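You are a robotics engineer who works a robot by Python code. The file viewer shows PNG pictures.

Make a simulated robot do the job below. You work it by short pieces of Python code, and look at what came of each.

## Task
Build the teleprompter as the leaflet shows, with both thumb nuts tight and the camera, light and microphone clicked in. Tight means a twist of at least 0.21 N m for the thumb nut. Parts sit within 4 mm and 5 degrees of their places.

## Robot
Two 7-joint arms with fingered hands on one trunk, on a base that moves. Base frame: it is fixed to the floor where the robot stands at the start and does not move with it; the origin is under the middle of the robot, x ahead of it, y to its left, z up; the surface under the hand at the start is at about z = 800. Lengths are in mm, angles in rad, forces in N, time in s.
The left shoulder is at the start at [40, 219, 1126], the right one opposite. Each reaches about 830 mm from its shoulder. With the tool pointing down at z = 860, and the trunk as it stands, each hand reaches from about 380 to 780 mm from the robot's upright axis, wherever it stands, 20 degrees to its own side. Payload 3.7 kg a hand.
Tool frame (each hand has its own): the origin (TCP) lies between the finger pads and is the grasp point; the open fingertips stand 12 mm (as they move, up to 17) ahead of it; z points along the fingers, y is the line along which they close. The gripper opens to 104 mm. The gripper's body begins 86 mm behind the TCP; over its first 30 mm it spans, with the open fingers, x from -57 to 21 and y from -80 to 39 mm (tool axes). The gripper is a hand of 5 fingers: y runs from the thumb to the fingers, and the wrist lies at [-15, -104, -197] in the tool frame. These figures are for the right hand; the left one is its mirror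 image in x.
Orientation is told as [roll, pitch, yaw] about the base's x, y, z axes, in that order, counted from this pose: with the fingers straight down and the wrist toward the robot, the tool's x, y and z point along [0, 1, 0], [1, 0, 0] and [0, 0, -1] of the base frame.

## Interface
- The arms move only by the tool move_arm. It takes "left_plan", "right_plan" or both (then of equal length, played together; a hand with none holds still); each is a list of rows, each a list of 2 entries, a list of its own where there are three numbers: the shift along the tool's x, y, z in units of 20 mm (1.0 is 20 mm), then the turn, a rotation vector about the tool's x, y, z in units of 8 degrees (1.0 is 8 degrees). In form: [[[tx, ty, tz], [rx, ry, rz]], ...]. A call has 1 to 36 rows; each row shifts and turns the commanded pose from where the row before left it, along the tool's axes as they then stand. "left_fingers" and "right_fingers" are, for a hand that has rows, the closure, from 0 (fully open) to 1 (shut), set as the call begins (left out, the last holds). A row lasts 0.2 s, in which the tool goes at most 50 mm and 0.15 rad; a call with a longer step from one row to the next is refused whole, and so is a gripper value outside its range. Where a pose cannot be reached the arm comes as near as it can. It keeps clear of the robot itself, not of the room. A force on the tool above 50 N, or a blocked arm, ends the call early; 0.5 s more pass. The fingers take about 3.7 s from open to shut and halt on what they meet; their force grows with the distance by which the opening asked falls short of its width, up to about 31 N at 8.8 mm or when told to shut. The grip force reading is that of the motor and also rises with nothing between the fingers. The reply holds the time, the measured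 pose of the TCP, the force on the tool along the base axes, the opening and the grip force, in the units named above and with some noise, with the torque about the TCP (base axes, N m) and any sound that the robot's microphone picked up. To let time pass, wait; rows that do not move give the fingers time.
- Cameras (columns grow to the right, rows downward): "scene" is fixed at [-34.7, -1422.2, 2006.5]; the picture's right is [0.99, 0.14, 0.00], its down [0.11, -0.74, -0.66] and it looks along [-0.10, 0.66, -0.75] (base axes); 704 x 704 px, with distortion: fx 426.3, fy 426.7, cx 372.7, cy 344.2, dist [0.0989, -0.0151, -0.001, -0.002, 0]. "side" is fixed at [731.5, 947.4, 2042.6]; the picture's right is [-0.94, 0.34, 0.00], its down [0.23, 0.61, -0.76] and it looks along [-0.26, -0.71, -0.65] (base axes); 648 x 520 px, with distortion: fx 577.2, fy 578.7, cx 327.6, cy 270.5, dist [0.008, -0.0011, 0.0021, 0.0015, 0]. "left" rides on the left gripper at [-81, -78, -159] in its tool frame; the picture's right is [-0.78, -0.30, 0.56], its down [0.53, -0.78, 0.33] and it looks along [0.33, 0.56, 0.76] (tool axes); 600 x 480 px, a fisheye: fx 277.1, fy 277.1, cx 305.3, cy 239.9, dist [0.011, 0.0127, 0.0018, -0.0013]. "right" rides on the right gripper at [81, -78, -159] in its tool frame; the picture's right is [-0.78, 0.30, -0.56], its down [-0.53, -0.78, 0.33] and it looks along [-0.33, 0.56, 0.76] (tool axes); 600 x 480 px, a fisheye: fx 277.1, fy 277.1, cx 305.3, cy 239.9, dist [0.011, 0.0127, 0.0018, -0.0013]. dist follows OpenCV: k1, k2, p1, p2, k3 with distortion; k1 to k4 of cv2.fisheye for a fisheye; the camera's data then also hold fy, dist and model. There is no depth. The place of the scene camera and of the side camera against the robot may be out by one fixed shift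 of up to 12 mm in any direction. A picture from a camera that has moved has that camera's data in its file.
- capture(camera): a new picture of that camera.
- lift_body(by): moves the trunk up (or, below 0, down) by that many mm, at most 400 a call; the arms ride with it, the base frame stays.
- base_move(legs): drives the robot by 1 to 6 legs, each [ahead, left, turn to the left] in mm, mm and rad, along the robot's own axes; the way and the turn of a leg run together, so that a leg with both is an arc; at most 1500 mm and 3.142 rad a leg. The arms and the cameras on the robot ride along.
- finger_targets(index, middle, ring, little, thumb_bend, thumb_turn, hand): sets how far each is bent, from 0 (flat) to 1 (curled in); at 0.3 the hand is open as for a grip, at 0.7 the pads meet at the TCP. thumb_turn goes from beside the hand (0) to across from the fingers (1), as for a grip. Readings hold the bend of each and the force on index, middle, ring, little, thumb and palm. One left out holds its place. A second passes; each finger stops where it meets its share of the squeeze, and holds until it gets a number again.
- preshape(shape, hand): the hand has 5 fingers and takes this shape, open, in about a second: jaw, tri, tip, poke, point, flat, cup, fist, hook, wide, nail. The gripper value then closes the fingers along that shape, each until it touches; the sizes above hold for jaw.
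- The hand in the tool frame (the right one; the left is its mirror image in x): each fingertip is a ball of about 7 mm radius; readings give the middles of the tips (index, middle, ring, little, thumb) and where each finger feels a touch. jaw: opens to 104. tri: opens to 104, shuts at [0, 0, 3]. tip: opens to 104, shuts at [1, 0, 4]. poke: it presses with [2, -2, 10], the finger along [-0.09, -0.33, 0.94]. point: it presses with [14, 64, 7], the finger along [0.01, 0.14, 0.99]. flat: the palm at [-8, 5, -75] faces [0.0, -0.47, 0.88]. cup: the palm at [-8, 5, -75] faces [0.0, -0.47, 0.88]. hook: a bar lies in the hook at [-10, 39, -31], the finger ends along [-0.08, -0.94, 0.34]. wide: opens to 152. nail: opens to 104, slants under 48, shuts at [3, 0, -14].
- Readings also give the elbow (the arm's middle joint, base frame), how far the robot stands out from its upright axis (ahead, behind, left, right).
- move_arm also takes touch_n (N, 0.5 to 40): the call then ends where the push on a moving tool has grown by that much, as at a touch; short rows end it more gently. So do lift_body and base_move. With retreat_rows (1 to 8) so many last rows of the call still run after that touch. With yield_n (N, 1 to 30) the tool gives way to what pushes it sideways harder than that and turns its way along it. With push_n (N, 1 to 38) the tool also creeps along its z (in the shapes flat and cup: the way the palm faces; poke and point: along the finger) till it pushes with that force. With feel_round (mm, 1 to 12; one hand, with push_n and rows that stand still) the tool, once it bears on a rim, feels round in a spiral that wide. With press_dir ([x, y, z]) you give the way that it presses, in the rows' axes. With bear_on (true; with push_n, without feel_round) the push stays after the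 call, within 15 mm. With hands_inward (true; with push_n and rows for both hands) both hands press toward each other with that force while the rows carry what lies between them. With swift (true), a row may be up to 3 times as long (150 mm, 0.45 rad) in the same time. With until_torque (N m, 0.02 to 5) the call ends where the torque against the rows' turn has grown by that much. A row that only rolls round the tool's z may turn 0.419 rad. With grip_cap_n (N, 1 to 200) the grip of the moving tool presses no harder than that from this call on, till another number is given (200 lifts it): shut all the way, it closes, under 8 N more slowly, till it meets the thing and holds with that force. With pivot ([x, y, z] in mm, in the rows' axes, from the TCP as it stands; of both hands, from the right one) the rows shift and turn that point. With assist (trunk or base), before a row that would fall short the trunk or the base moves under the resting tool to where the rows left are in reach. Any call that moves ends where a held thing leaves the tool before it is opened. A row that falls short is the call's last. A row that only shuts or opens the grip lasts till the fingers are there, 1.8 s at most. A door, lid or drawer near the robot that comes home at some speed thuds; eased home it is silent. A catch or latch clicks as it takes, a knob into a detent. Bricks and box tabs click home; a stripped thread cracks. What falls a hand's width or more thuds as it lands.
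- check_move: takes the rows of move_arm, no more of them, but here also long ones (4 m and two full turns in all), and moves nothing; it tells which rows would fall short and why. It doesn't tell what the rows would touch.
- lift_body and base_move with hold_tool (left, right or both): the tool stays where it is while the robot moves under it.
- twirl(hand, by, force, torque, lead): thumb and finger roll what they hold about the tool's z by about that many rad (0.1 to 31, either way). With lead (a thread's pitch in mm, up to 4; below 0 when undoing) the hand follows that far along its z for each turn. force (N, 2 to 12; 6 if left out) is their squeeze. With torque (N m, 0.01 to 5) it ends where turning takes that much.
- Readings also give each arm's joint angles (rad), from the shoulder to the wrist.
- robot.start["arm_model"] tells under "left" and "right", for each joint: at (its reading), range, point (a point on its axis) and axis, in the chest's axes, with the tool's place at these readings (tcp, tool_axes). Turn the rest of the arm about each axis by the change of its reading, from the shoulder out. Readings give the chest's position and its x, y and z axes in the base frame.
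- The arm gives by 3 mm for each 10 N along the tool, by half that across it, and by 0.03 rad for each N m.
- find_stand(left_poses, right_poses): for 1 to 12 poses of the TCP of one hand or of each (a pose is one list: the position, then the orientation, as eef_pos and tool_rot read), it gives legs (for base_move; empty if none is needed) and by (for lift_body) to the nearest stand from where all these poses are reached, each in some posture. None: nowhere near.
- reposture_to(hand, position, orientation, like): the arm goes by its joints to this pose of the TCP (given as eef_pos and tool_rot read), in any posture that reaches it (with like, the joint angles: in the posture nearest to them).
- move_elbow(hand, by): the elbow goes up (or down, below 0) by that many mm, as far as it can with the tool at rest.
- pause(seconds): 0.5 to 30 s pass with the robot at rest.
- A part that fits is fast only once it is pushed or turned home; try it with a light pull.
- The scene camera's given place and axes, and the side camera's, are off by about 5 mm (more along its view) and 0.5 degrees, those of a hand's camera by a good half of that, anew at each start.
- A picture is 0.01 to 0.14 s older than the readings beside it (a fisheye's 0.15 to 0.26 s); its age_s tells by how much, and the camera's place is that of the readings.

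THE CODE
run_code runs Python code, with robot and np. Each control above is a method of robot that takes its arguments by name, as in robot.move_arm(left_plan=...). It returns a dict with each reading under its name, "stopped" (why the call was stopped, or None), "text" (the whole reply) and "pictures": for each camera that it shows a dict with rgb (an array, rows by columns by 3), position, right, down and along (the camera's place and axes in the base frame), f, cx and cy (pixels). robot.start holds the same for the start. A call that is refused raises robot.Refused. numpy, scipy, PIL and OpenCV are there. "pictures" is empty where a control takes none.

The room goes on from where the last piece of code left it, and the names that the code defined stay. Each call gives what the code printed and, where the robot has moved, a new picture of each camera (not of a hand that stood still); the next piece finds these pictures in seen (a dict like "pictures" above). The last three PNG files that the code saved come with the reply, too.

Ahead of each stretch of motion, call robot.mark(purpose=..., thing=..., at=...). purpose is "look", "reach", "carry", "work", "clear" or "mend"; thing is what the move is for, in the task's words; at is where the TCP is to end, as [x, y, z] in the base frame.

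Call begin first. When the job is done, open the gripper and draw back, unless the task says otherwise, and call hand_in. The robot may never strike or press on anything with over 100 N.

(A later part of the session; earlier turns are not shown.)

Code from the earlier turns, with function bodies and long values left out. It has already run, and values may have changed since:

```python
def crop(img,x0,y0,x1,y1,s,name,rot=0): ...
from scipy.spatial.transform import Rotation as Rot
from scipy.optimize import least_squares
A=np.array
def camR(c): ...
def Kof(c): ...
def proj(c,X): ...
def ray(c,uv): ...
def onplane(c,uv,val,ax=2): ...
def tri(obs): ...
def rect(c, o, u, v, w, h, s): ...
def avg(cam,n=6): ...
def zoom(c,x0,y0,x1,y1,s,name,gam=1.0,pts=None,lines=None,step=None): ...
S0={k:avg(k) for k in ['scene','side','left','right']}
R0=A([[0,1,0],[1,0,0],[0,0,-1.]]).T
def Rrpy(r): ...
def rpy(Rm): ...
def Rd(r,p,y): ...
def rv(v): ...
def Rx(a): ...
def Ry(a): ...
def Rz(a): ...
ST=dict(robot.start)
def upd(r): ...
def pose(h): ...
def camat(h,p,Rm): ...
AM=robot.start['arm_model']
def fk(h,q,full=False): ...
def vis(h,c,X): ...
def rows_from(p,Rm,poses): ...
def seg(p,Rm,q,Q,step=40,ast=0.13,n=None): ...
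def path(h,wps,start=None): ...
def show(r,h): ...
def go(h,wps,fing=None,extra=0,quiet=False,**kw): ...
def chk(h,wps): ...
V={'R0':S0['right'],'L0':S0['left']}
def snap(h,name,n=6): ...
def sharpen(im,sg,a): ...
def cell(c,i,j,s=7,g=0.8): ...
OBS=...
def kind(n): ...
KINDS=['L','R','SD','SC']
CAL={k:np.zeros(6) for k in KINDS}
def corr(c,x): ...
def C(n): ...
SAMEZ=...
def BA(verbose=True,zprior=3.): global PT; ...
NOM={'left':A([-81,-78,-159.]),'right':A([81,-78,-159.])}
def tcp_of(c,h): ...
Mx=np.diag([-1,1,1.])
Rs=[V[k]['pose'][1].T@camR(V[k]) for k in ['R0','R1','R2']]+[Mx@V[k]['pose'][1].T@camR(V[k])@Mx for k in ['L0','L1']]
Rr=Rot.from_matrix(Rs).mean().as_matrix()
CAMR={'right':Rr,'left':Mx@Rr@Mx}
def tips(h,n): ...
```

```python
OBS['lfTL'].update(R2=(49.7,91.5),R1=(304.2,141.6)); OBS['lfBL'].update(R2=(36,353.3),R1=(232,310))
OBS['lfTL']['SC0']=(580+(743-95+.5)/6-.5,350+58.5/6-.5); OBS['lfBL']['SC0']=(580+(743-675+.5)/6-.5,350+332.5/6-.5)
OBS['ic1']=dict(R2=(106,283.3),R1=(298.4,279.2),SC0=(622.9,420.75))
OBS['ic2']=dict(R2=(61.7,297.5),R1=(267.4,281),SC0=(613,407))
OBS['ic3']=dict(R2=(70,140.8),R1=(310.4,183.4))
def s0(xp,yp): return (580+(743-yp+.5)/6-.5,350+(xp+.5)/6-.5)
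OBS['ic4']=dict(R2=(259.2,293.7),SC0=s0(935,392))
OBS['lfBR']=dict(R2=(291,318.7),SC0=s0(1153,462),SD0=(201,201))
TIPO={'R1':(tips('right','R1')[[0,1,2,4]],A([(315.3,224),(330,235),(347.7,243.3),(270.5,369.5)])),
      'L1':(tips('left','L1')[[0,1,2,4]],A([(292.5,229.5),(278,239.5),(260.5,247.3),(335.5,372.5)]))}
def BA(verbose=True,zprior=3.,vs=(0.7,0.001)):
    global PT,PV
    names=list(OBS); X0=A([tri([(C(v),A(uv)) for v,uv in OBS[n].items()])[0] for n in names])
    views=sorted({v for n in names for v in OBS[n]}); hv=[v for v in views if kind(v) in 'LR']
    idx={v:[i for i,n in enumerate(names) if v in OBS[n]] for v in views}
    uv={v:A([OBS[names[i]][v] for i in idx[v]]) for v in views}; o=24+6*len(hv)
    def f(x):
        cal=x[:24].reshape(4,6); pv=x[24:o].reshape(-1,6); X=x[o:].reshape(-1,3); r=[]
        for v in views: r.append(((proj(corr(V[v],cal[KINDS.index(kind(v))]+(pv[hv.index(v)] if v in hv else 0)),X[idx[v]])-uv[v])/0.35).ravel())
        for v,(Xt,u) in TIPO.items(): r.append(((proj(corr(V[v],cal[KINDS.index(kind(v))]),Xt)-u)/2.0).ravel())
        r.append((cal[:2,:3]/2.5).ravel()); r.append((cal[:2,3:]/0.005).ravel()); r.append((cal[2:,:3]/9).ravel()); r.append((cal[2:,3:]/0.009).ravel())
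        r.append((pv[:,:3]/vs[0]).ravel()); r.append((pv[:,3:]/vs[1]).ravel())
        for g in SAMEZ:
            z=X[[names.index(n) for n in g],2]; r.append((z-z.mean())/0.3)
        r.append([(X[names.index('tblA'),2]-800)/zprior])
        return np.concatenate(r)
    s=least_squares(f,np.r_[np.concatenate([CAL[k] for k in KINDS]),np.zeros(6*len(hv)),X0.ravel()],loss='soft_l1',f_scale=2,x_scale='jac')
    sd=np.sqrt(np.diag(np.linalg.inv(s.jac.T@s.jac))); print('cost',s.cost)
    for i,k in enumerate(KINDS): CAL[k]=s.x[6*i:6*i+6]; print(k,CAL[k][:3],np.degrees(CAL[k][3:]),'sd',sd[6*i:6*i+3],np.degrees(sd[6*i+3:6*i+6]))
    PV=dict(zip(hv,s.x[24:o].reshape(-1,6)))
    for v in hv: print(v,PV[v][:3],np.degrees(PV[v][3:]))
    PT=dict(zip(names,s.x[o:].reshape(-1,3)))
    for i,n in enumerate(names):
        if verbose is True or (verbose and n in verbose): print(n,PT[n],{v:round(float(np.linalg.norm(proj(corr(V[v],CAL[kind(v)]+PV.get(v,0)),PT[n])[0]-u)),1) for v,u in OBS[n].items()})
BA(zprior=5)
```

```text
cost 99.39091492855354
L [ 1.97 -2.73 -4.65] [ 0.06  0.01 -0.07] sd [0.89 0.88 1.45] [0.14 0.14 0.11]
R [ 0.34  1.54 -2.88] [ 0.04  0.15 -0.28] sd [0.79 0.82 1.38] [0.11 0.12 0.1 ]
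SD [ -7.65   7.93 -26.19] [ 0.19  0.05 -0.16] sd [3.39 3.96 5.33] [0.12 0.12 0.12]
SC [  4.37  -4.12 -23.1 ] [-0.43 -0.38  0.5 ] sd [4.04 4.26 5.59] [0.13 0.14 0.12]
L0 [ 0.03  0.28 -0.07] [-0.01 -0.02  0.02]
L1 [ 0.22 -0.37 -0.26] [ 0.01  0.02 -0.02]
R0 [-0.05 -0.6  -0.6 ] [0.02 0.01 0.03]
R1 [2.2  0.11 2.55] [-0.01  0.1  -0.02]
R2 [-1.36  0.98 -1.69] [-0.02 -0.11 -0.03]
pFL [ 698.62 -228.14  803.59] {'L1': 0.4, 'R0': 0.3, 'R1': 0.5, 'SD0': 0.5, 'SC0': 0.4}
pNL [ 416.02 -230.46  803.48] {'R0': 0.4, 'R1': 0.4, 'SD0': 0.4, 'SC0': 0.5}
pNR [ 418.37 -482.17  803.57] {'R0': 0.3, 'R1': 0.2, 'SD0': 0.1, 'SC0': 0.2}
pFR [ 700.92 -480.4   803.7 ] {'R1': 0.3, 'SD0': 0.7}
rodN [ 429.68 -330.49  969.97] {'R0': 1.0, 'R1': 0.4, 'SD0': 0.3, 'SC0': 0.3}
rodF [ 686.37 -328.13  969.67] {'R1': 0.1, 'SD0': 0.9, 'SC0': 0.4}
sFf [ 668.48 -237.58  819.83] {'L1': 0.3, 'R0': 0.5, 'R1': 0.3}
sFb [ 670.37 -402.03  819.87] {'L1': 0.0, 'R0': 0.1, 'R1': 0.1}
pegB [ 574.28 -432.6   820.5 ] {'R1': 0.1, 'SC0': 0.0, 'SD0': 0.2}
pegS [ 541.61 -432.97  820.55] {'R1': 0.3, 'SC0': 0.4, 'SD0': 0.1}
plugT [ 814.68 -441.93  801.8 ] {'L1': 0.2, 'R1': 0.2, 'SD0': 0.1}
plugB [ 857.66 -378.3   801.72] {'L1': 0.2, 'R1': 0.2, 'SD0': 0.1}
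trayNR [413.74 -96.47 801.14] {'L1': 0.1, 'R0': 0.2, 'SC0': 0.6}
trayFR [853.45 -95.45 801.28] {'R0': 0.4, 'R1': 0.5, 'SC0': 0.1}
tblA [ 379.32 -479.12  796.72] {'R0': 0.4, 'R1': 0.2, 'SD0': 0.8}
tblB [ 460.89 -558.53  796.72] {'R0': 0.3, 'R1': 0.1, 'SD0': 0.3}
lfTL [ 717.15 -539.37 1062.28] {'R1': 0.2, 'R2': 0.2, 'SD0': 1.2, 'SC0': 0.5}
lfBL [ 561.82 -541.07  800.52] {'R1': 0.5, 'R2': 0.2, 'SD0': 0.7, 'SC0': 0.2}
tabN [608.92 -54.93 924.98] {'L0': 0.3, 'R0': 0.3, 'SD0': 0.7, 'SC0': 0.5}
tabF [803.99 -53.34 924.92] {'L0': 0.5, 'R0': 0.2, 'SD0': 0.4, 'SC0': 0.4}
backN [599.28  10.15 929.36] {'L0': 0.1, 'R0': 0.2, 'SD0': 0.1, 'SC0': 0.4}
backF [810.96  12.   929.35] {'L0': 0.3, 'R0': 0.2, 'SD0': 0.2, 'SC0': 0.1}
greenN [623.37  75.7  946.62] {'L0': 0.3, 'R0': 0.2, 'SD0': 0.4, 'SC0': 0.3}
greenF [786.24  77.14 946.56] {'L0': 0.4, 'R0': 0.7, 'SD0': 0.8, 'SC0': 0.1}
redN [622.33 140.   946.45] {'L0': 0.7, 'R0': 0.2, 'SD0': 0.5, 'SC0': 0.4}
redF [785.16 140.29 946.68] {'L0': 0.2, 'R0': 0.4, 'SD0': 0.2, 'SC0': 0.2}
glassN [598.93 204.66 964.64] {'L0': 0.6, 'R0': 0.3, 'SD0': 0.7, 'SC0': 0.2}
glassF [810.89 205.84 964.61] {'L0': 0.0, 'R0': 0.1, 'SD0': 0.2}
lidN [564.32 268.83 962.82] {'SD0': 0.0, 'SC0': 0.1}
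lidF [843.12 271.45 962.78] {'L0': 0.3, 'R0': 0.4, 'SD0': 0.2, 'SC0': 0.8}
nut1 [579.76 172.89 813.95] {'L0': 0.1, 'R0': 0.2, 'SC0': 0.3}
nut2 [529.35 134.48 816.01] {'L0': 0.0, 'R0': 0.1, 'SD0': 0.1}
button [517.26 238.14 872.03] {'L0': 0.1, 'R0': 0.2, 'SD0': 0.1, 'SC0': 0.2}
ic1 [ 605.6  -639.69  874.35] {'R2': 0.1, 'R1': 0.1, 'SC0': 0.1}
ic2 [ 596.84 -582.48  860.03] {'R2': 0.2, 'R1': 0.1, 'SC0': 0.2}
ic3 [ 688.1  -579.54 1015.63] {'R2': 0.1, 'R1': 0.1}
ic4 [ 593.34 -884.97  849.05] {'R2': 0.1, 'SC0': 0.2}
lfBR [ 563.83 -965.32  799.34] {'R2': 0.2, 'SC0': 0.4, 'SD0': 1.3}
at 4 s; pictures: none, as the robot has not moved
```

```python
def ik(h,p,Rm,base,q0,wmid=0.02):
    bx,by,bz,th=base; Q=Rz(th); pc=Q.T@(A(p,float)-[bx,by,bz]); Rc=Q.T@Rm
    rg=A(AM[h]['range']); mid=rg.mean(1); half=(rg[:,1]-rg[:,0])/2
    def f(q):
        a,b=fk(h,q); return np.r_[(a-pc)/100,Rot.from_matrix(b.T@Rc).as_rotvec(),wmid*((q-mid)/half)**4]
    s=least_squares(f,np.clip(q0,rg[:,0]+1e-3,rg[:,1]-1e-3),bounds=(rg[:,0],rg[:,1]),max_nfev=60)
    return s.x,np.linalg.norm(s.fun[:3])*100,np.degrees(np.linalg.norm(s.fun[3:6])),np.min(half-abs(s.x-mid))
def trace(h,seq,base,q0,p0,R0_):
    q=A(q0); p,Rm=p0,R0_
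    for name,pp,RR in seq:
        worst=0
        for a,b in seg(p,Rm,pp,RR,150,0.45):
            q,e,ea,m=ik(h,a,b,base,q); worst=max(worst,e,ea)
        p,Rm=A(pp,float),RR
        el=Rz(base[3])@fk(h,q,True)[2][3]+base[:3]
        print('%-12s'%name,q,'err %.1f %.1f worst %.1f margin %.2f'%(e,ea,worst,m),'elbow',el.round())
    return q
Y90=Rd(0,0,90)
seq=[('tab pick',[706,-54,900],Y90),('tab up',[650,-120,1000],Rx(-30)@Y90),('tab place',[558,-255,835],Rx(-76)@Y90),
('riser pick',[455,50,825],Rd(0,0,100)),('riser place',[558,-433,830],Rd(0,0,-70)),
('cam pick',[485,238,855],Rd(0,0,0)),('cam place',[558,-433,890],Rd(0,0,0)),
('green pick',[690,76,925],Y90),('green place',[670,-303,930],R0),
('red pick',[735,140,925],Y90),('red up',[735,140,1090],Y90),('red place',[446,-352,930],R0),
('glass pick',[705,205,940],Y90),('glass up',[705,205,1110],Y90),('glass place',[558,-275,920],Rx(-45)@Y90),
('back pick',[705,11,905],Y90),('back over',[558,-388,1060],Y90),('back place',[558,-388,925],Y90),
('lid pick',[704,270,940],Y90),('lid place',[558,-260,965],Rx(-84)@Y90),
('nut pick',[580,173,808],R0),('nutF',[686,-328,960],R0),('nutN',[430,-330,960],R0)]
import time
for base in [(95,-200,1126,0),(95,-200,1200,0)]:
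    t=time.time(); print(base)
    p,Rm=pose('left'); trace('left',seq,A(base,float),ST['left_joint angles'],p+A(base[:3])-[0,0,1126],Rm); print(time.time()-t)
print(onplane(C('R0'),[(105,357),(128,395),(135,425),(65,339)],170))
print(onplane(C('SD0'),[(378,478),(376,512)],797), onplane(C('SD0'),[(377,487),(376,512)],330,1))
```

```text
(95, -200, 1126, 0)
tab pick     [ 1.65 -0.   -1.98  0.7   1.43 -1.78  2.21] err 0.0 0.0 worst 0.0 margin 0.23 elbow [ 449.    1. 1146.]
tab up       [ 1.94  0.29 -1.91  1.19  1.9  -1.6   2.4 ] err 0.0 0.0 worst 0.0 margin 0.41 elbow [ 423.   91. 1233.]
tab place    [ 0.84  0.43 -1.01  1.63  1.33 -1.22  2.48] err 0.0 0.0 worst 0.0 margin 0.52 elbow [360. 136. 938.]
riser pick   [ 1.4   0.77 -1.72  2.05  1.29 -2.01  3.  ] err 1.9 3.5 worst 3.5 margin 0.00 elbow [ 370.  226. 1082.]
riser place  [ 1.28 -0.18 -1.51  1.09  1.24 -0.9   0.05] err 0.0 0.0 worst 0.0 margin 0.22 elbow [ 429.  -57. 1041.]
cam pick     [ 0.55  1.74 -0.93  2.06  1.12 -0.6   0.65] err 0.0 0.0 worst 0.0 margin 0.45 elbow [ 123.  335. 1166.]
cam place    [ 1.45 -0.4  -1.57  1.1   0.81 -1.51  1.53] err 0.7 0.9 worst 0.9 margin 0.00 elbow [ 415. -123. 1092.]
green pick   [ 1.79  0.38 -2.04  1.08  1.42 -1.72  2.2 ] err 0.0 0.0 worst 0.0 margin 0.29 elbow [ 429.  120. 1183.]
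green place  [ 1.59 -0.06 -1.61  1.17  0.99 -1.35  1.31] err 0.0 0.0 worst 0.0 margin 0.34 elbow [ 448.  -19. 1133.]
red pick     [ 1.65  0.35 -1.86  0.69  1.21 -1.68  1.89] err 0.0 0.0 worst 0.0 margin 0.33 elbow [ 437.  109. 1147.]
red up       [ 1.87  0.17 -1.83  0.31  1.19 -1.83  1.54] err 0.1 0.1 worst 0.1 margin 0.18 elbow [ 435.   55. 1217.]
red place    [ 1.86 -0.22 -1.76  1.79  1.21 -1.55  2.05] err 0.0 0.0 worst 0.0 margin 0.18 elbow [ 427.  -68. 1209.]
glass pick   [ 1.73  0.57 -1.91  0.93  1.22 -1.67  1.9 ] err 0.0 0.0 worst 0.0 margin 0.34 elbow [ 407.  175. 1165.]
glass up     [ 2.01  0.42 -2.01  0.64  1.35 -1.82  1.6 ] err 0.0 0.0 worst 0.0 margin 0.19 elbow [ 405.  132. 1246.]
glass place  [ 1.83  0.18 -1.9   1.52  1.9  -1.18  2.82] err 0.0 0.0 worst 0.0 margin 0.18 elbow [ 439.   56. 1202.]
back pick    [ 1.7   0.18 -2.01  0.88  1.43 -1.73  2.21] err 0.0 0.0 worst 0.0 margin 0.27 elbow [ 446.   59. 1161.]
back over    [ 1.95 -0.4  -1.57  0.86  1.67 -1.89  2.74] err 18.5 23.4 worst 23.4 margin 0.00 elbow [ 396. -123. 1233.]
back place   [ 1.61 -0.4  -1.57  0.92  1.39 -1.83  2.82] err 16.7 21.4 worst 21.4 margin 0.00 elbow [ 417. -123. 1138.]
lid pick     [ 1.68  0.64 -1.8   0.82  1.11 -1.62  1.74] err 0.0 0.0 worst 0.1 margin 0.39 elbow [ 397.  194. 1151.]
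lid place    [ 1.52  0.6  -1.63  1.75  1.96 -0.77  2.51] err 0.0 0.0 worst 0.0 margin 0.49 elbow [ 405.  183. 1113.]
nut pick     [ 0.73  1.26 -0.97  1.84  0.89 -0.9   0.69] err 0.0 0.0 worst 0.0 margin 0.67 elbow [ 216.  317. 1051.]
nutF         [ 1.64 -0.18 -1.58  0.96  1.04 -1.34  1.2 ] err 0.0 0.0 worst 0.0 margin 0.23 elbow [ 441.  -56. 1149.]
nutN         [ 2.01 -0.17 -1.75  1.9   1.33 -1.5   2.1 ] err 0.0 0.0 worst 0.0 margin 0.23 elbow [ 414.  -53. 1256.]
2.695819139480591
(95, -200, 1200, 0)
tab pick     [ 1.47 -0.03 -1.85  0.59  1.22 -1.72  2.21] err 0.0 0.0 worst 0.0 margin 0.28 elbow [ 447.   -9. 1163.]
tab up       [ 1.78  0.32 -1.86  1.24  1.76 -1.52  2.46] err 0.0 0.0 worst 0.0 margin 0.48 elbow [ 435.  100. 1259.]
tab place    [ 0.69  0.36 -0.96  1.49  1.23 -1.16  2.31] err 0.0 0.0 worst 0.0 margin 0.69 elbow [334. 117. 975.]
riser pick   [ 1.12  0.72 -1.63  1.94  1.04 -2.01  3.  ] err 0.3 0.6 worst 0.6 margin 0.00 elbow [ 358.  214. 1089.]
riser place  [ 1.13 -0.22 -1.51  0.95  1.16 -0.8  -0.06] err 0.0 0.0 worst 0.0 margin 0.18 elbow [ 409.  -69. 1071.]
cam pick     [ 0.28  1.62 -0.84  1.97  0.83 -0.49  0.84] err 0.0 0.0 worst 0.0 margin 0.55 elbow [ 145.  337. 1206.]
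cam place    [ 1.23 -0.4  -1.57  1.05  0.59 -1.44  1.51] err 1.2 1.5 worst 1.5 margin 0.00 elbow [ 400. -123. 1105.]
green pick   [ 1.6   0.38 -1.95  1.03  1.28 -1.67  2.24] err 0.0 0.0 worst 0.0 margin 0.33 elbow [ 434.  119. 1203.]
green place  [ 1.4  -0.07 -1.56  1.13  0.78 -1.31  1.31] err 0.0 0.0 worst 0.0 margin 0.33 elbow [ 443.  -22. 1146.]
red pick     [ 1.48  0.32 -1.73  0.62  1.06 -1.61  1.91] err 0.0 0.0 worst 0.0 margin 0.40 elbow [ 438.  101. 1171.]
red up       [ 1.82  0.3  -1.94  0.61  1.31 -1.76  1.77] err 0.0 0.0 worst 0.0 margin 0.25 elbow [ 433.   96. 1270.]
red place    [ 1.56 -0.22 -1.8   1.76  0.94 -1.63  2.04] err 0.0 0.0 worst 0.0 margin 0.18 elbow [ 438.  -68. 1194.]
glass pick   [ 1.55  0.57 -1.8   0.9   1.1  -1.6   1.94] err 0.0 0.0 worst 0.0 margin 0.40 elbow [ 411.  173. 1191.]
glass up     [ 1.92  0.51 -2.    0.84  1.33 -1.75  1.77] err 0.0 0.0 worst 0.0 margin 0.25 elbow [ 403.  160. 1291.]
glass place  [ 1.33  0.21 -1.47  1.5   1.38 -1.47  2.84] err 0.0 0.0 worst 0.0 margin 0.16 elbow [ 439.   65. 1129.]
back pick    [ 1.52  0.17 -1.9   0.8   1.26 -1.69  2.23] err 0.0 0.0 worst 0.0 margin 0.32 elbow [ 448.   54. 1179.]
back over    [ 1.77 -0.4  -1.57  0.9   1.53 -1.86  2.79] err 17.1 21.8 worst 21.8 margin 0.00 elbow [ 411. -123. 1257.]
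back place   [ 1.42 -0.4  -1.57  0.91  1.21 -1.78  2.82] err 16.9 21.6 worst 21.6 margin 0.00 elbow [ 413. -123. 1158.]
lid pick     [ 1.5   0.63 -1.68  0.79  1.   -1.54  1.78] err 0.0 0.0 worst 0.1 margin 0.46 elbow [ 400.  190. 1179.]
lid place    [ 1.    0.53 -1.15  1.69  1.56 -1.03  2.49] err 0.0 0.0 worst 0.0 margin 0.51 elbow [ 375.  163. 1054.]
nut pick     [ 0.6   1.17 -0.98  1.72  0.75 -0.76  0.73] err 0.0 0.0 worst 0.0 margin 0.80 elbow [ 220.  305. 1091.]
nutF         [ 1.46 -0.18 -1.55  0.95  0.86 -1.29  1.23] err 0.0 0.0 worst 0.0 margin 0.22 elbow [ 440.  -56. 1168.]
nutN         [ 1.73 -0.19 -1.82  1.9   1.08 -1.59  2.14] err 0.0 0.0 worst 0.0 margin 0.22 elbow [ 437.  -58. 1246.]
2.7677719593048096
[[ 254.32  -47.07  170.  ]
 [ 169.13 -180.31  170.  ]
 [  74.45 -246.41  170.  ]
 [ 231.41  112.96  170.  ]]
[[386.8  337.13 797.  ]
 [424.47 410.79 797.  ]] [[382.76 330.   741.6 ]
 [377.68 330.   614.85]]
at 4 s; pictures: none, as the robot has not moved
```

```python
robot.mark(purpose='reach',thing='tablet',at=[706,-54,900])
r=upd(robot.base_move(legs=[[85,-220,0]],hold_tool='right')); show(r,'right'); show(r,'left'); print(r['robot x, y, heading'],r['chest position'],r['chest axes'])
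snap('left','L2'); snap('right','R3')
```

```text
t 9.8 stop None | pos [ 435.6 -747.4 1029.5] rpy [ 15.07 -33.75 -43.77] F [ 0.  -0.2 -0.1] T [-0.04  0.   -0.01] open 103.5 grip 0.1 ff [0.  0.1 0.  0.  0.  0. ]
t 9.8 stop None | pos [ 572.   -71.9 1065.5] rpy [0.06 0.11 0.23] F [-0.2  0.4 -0.1] T [-0.05 -0.02  0.  ] open 103.8 grip 0.1 ff [0.  0.1 0.  0.  0.1 0.1]
[84.6, -226.0, 0.002] [86.8, -224.8, 1125.0] [[1.0, 0.0031, 0.0], [-0.0031, 1.0, 0.0015], [0.0, -0.0015, 1.0]]
at 10 s; pictures: scene, left, side
```

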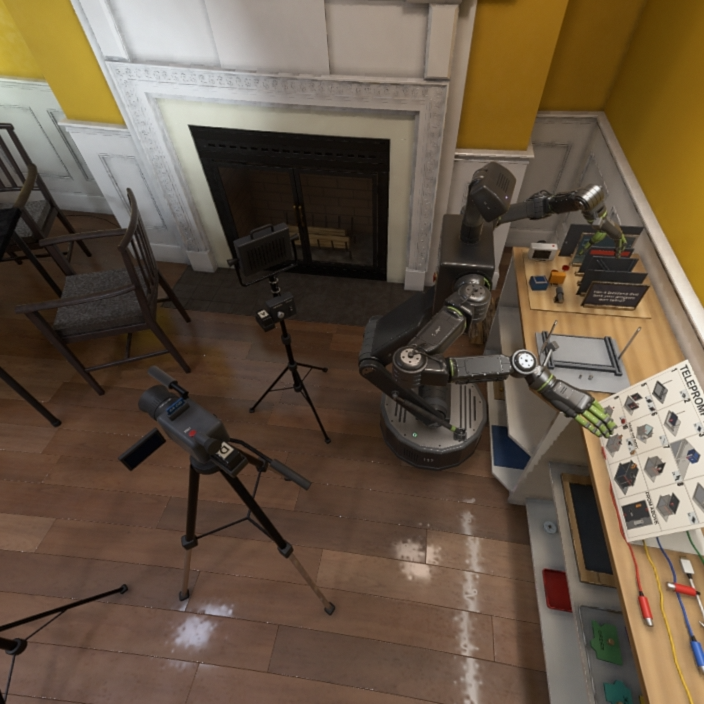

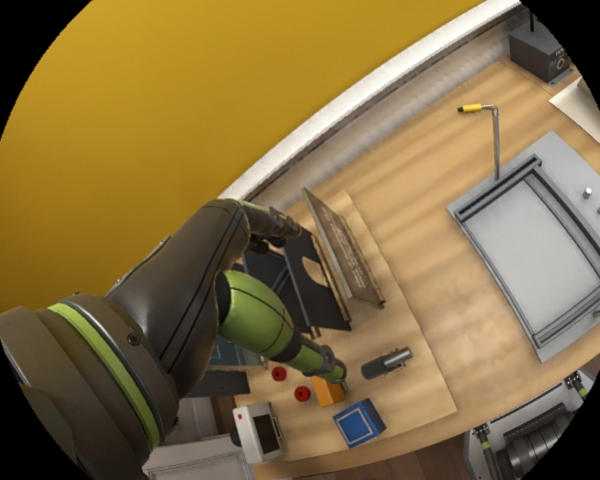

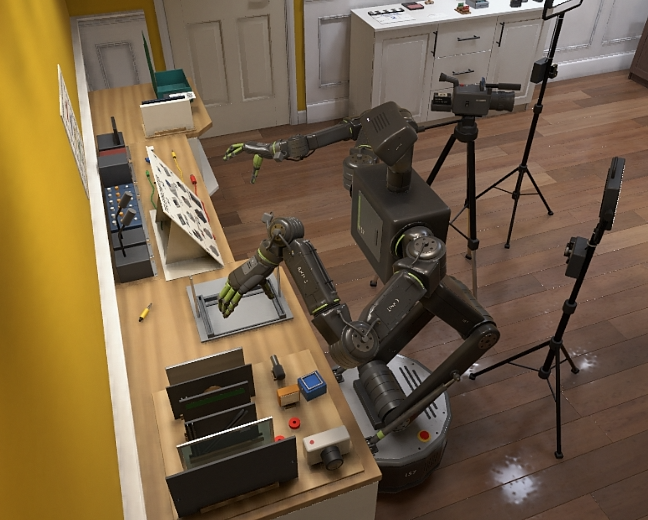

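```python
allp=A(list(PT.values()))
zoom(C('L2'),430,90,600,380,5,'a.png',0.8,pts=allp)
zoom(C('L2'),220,170,470,470,4.5,'b.png',0.7,pts=allp)
zoom(C('R3'),20,80,320,370,4,'c.png',0.9,pts=allp)
for n in PT: print(n,proj(C('L2'),PT[n])[0],end='; ')
print()
B=A([86.8,-224.8,1190,0])
trace('right',[('obs',[508,-591,950],Rd(0,0,30))],B,ST['right_joint angles'],*pose('right'))
chk('right',[([508,-591,950-65],Rd(0,0,30))])
```

```text
pFL [446.25 205.8 ]; pNL [542.72 362.39]; pNR [665.62 259.07]; pFR [551.85 128.89]; rodN [659.81 292.26]; rodF [495.19 106.25]; sFf [460.11 212.05]; sFb [535.74 156.75]; pegB [589.   189.89]; pegS [603.12 206.21]; plugT [495.55 104.4 ]; plugB [458.36 108.75]; trayNR [457.99 409.03]; trayFR [347.17 187.61]; tblA [675.36 283.36]; tblB [672.63 210.9 ]; lfTL [575.86 -29.53]; lfBL [628.49 167.94]; tabN [350.67 293.86]; tabF [303.44 186.77]; backN [309.32 323.14]; backF [270.71 205.8 ]; greenN [259.92 324.83]; greenF [239.16 234.41]; redN [230.6  341.26]; redF [215.73 253.99]; glassN [199.31 367.05]; glassF [186.54 257.61]; lidN [183.14 395.59]; lidF [169.83 260.84]; nut1 [277.82 372.4 ]; nut2 [300.86 392.51]; button [239.97 415.02]; ic1 [651.19  94.78]; ic2 [637.48 118.83]; ic3 [607.94   2.48]; ic4 [696.97  62.35]; lfBR [709.81  76.39]; 
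obs          [-0.34  1.98 -0.1   2.05 -1.57  0.35 -3.  ] err 1.9 5.1 worst 5.1 margin 0.00 elbow [ 185. -735. 1303.]
every row is in reach
right fingertips at the last pose, as now bent (base frame): [[556.0, -557.0, 881.0], [566.0, -571.0, 880.0], [574.0, -586.0, 884.0], [580.0, -600.0, 903.0], [458.0, -620.0, 882.0]]
at 10 s; pictures: scene, side, a.png, b.png, c.png
```

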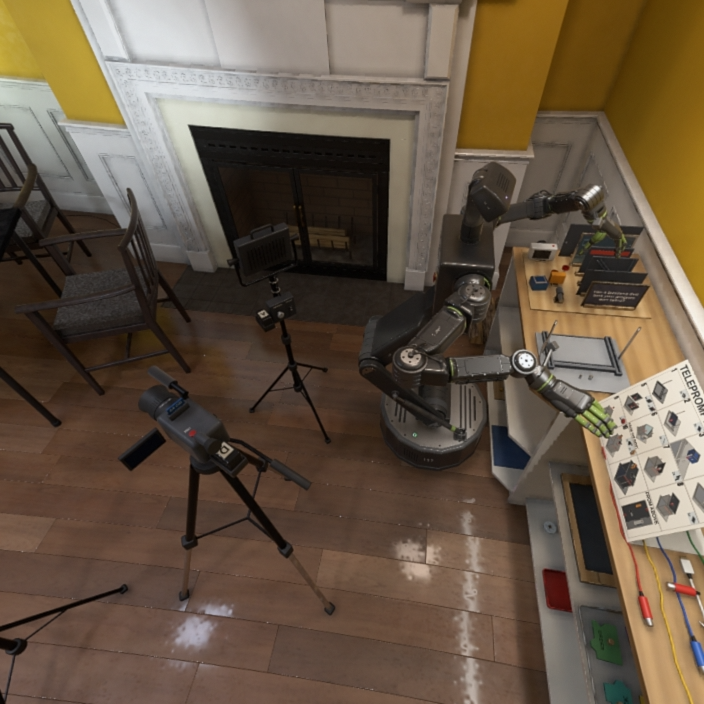

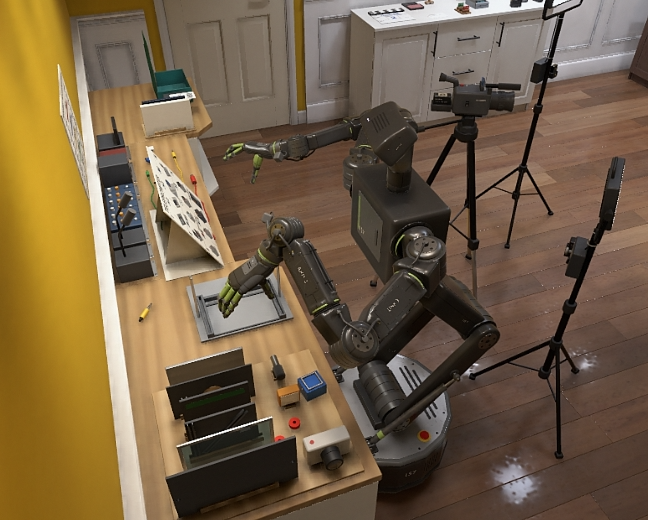

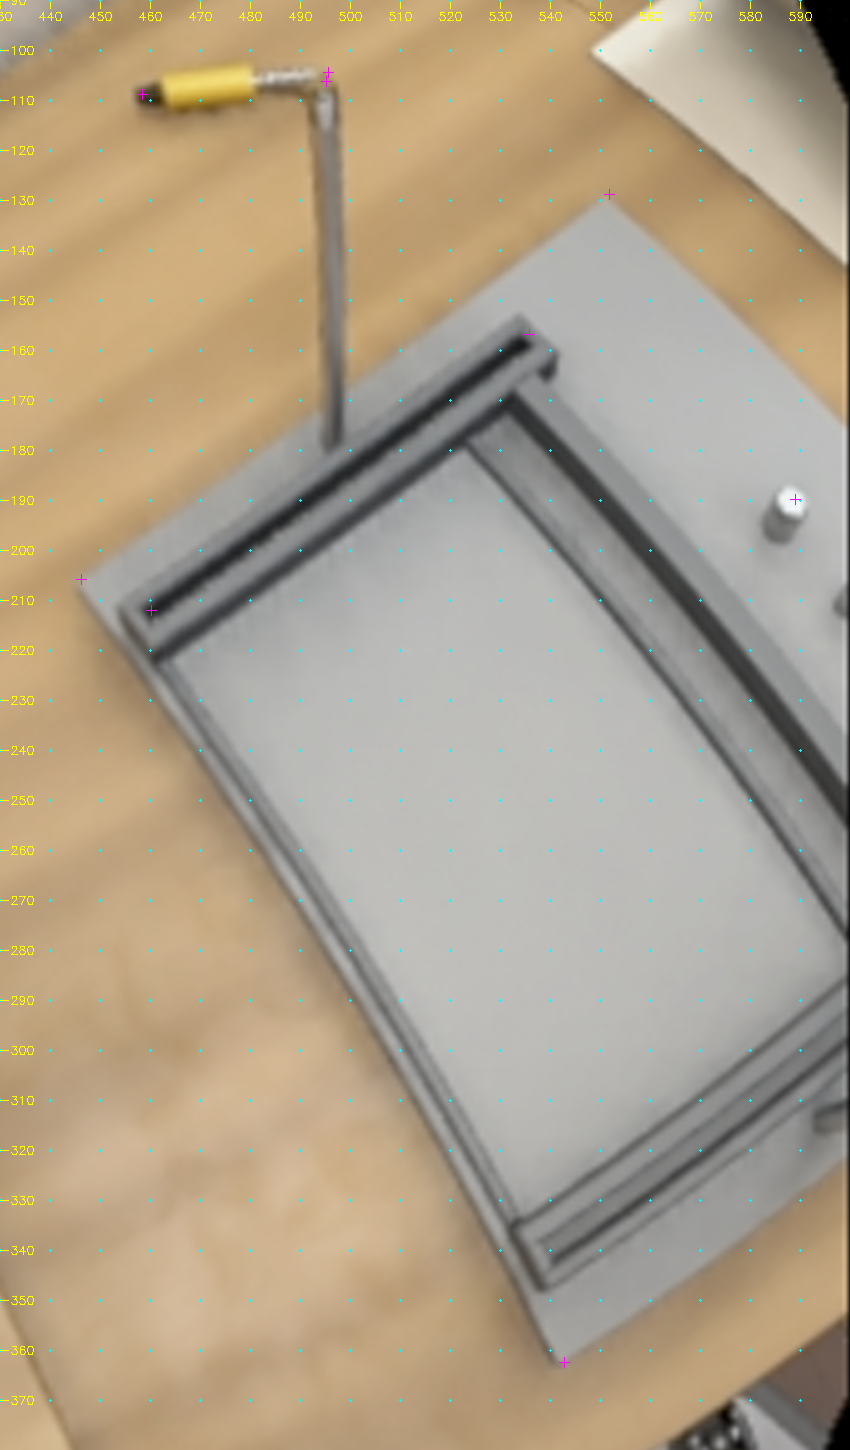

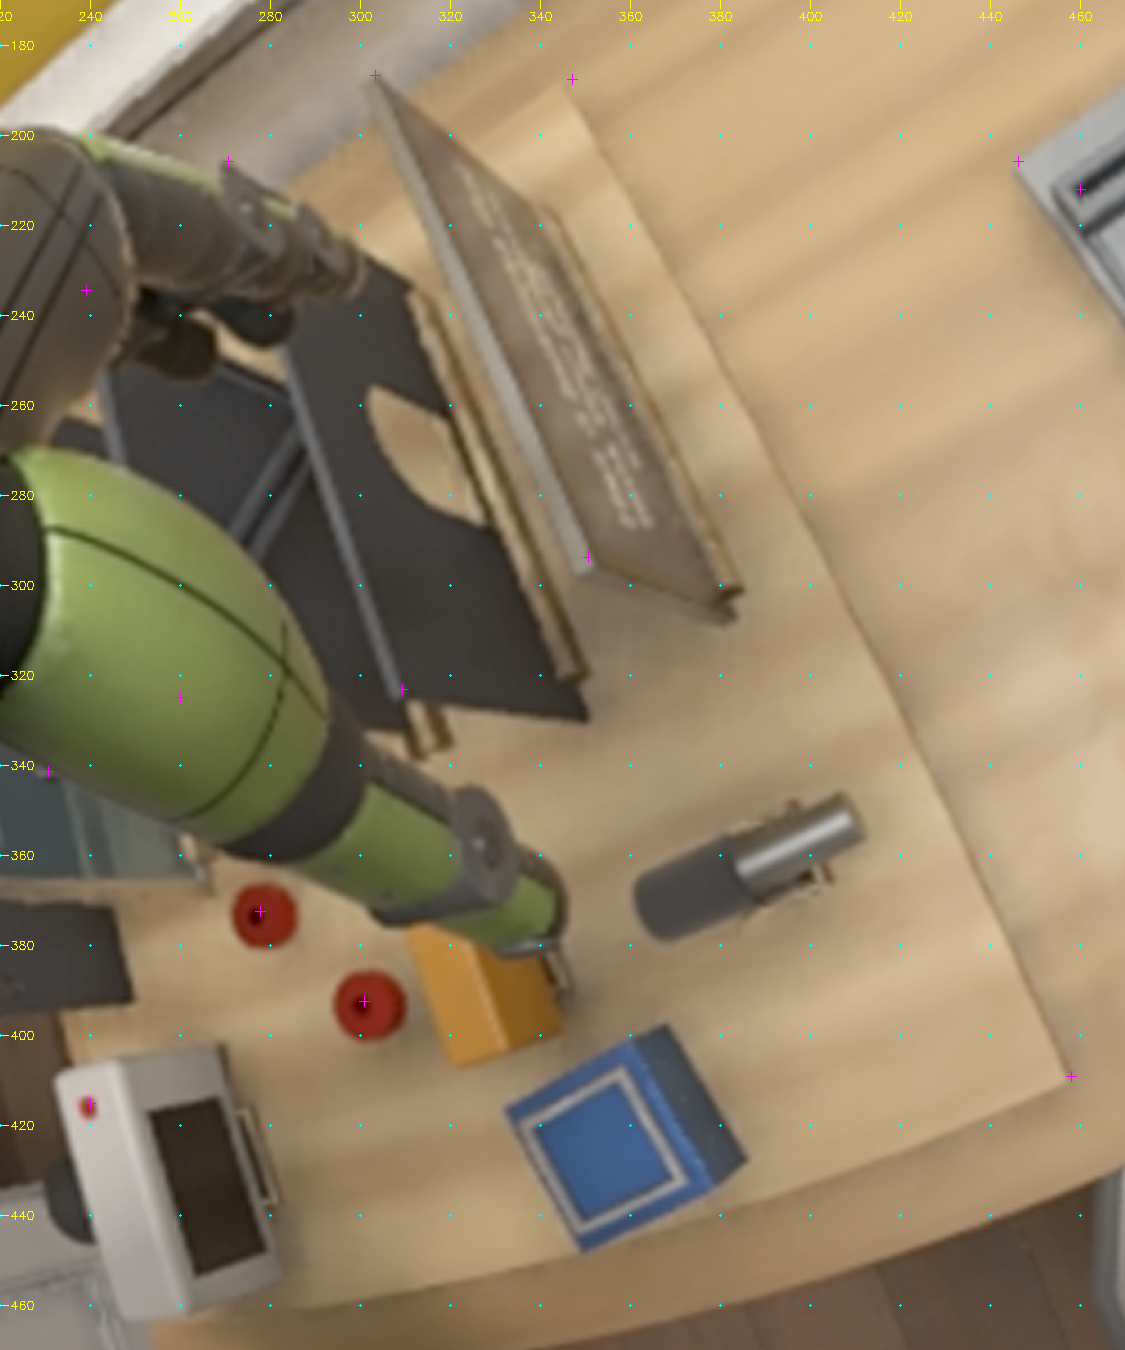

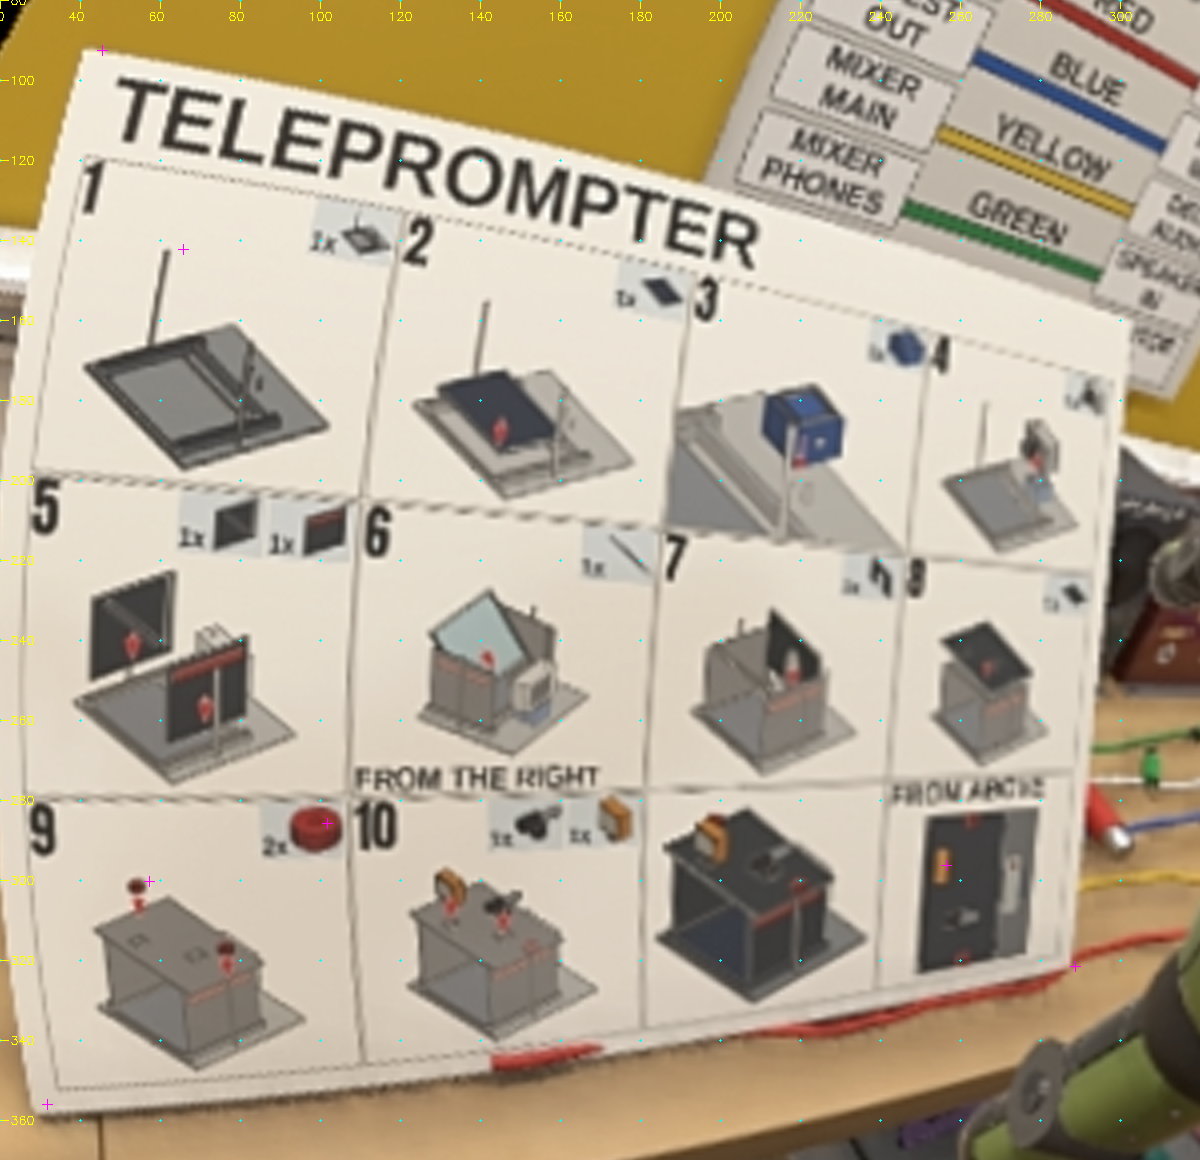

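```python
ZR=[[0,0,0],[0,0,0]]
def go2(wl,wr,fl=None,fr=None,extra=2,**kw):
    a=rows_from(*pose('left'),path('left',wl)); b=rows_from(*pose('right'),path('right',wr))
    n=max(len(a),len(b))+extra; a+=[ZR]*(n-len(a)); b+=[ZR]*(n-len(b))
    if fl is not None: kw['left_fingers']=fl
    if fr is not None: kw['right_fingers']=fr
    r=upd(robot.move_arm(left_plan=a,right_plan=b,**kw)); show(r,'left'); show(r,'right'); return r
def cl(o): return float(np.clip(1-o/104,0,1))
r=upd(robot.lift_body(by=65)); show(r,'left')
go2([([706,-54,985],Rd(0,0,90.5),40,0.13,13)],[([505,-595,955],Rd(0,0,28),40,0.13,13)],fl=cl(45))
snap('left','L3'); snap('right','R4',10)
for h,n in (('left','L3'),('right','R4')):
    p,Rm=tcp_of(V[n],h); print(p,np.degrees(rpy(Rm)),ST[h+'_joint angles'],ST[h+'_fingertips'])
zoom(C('R4'),0,30,320,400,4,'a.png',0.8,pts=allp)
zoom(C('L3'),200,0,600,480,3,'b.png',0.7,pts=allp)
```

```text
t 11.2 stop None | pos [ 571.7  -71.3 1131.1] rpy [0.06 0.11 0.23] F [ 1.1  0.1 -0.2] T [0.02 0.   0.04] open 103.8 grip 0.1 ff [0.  0.  0.  0.  0.1 0. ]
t 16.0 stop None | pos [704.9 -55.3 985. ] rpy [-0.11 -0.17 90.18] F [ 0.9  0.1 -0.5] T [ 0.03  0.03 -0.03] open 44.6 grip 0.0 ff [0. 0. 0. 0. 0. 0.]
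    left_mean force: [0.04, 0.09, 0.1]
    right_mean force: [0.07, 0.02, 0.09]
    left joints allow a turn about the tool's z of: [3.142, -0.175]
    right joints allow a turn about the tool's z of: [6.283, -1.222]
t 16.0 stop None | pos [ 505.5 -595.8  955.4] rpy [ 0.06  0.11 27.85] F [-0.4  0.3 -1. ] T [-0.02  0.02 -0.01] open 103.5 grip 0.2 ff [0.1 0.  0.  0.1 0.1 0. ]
    left_mean force: [0.04, 0.09, 0.1]
    right_mean force: [0.07, 0.02, 0.09]
    left joints allow a turn about the tool's z of: [3.142, -0.175]
    right joints allow a turn about the tool's z of: [6.283, -1.222]
[703.85 -54.28 985.88] [-0.   -0.21 90.19] [1.613, 0.084, -1.712, 0.752, 1.173, -1.892, 2.162] [[-6.1, 28.6, 3.6], [11.7, 28.6, 4.0], [27.0, 29.0, 0.4], [42.5, 31.8, -11.3], [-0.5, -30.2, 4.0]]
[ 504.33 -594.69  956.32] [ 0.04  0.09 27.85] [-0.436, 2.396, -0.335, 2.005, -2.407, -0.215, -1.932] [[5.8, 58.2, 3.3], [-10.6, 58.8, 4.3], [-28.5, 58.6, -0.6], [-42.6, 56.9, -19.2], [-0.7, -58.9, 2.2]]
at 16 s; pictures: scene, right, left, side, a.png, b.png
```

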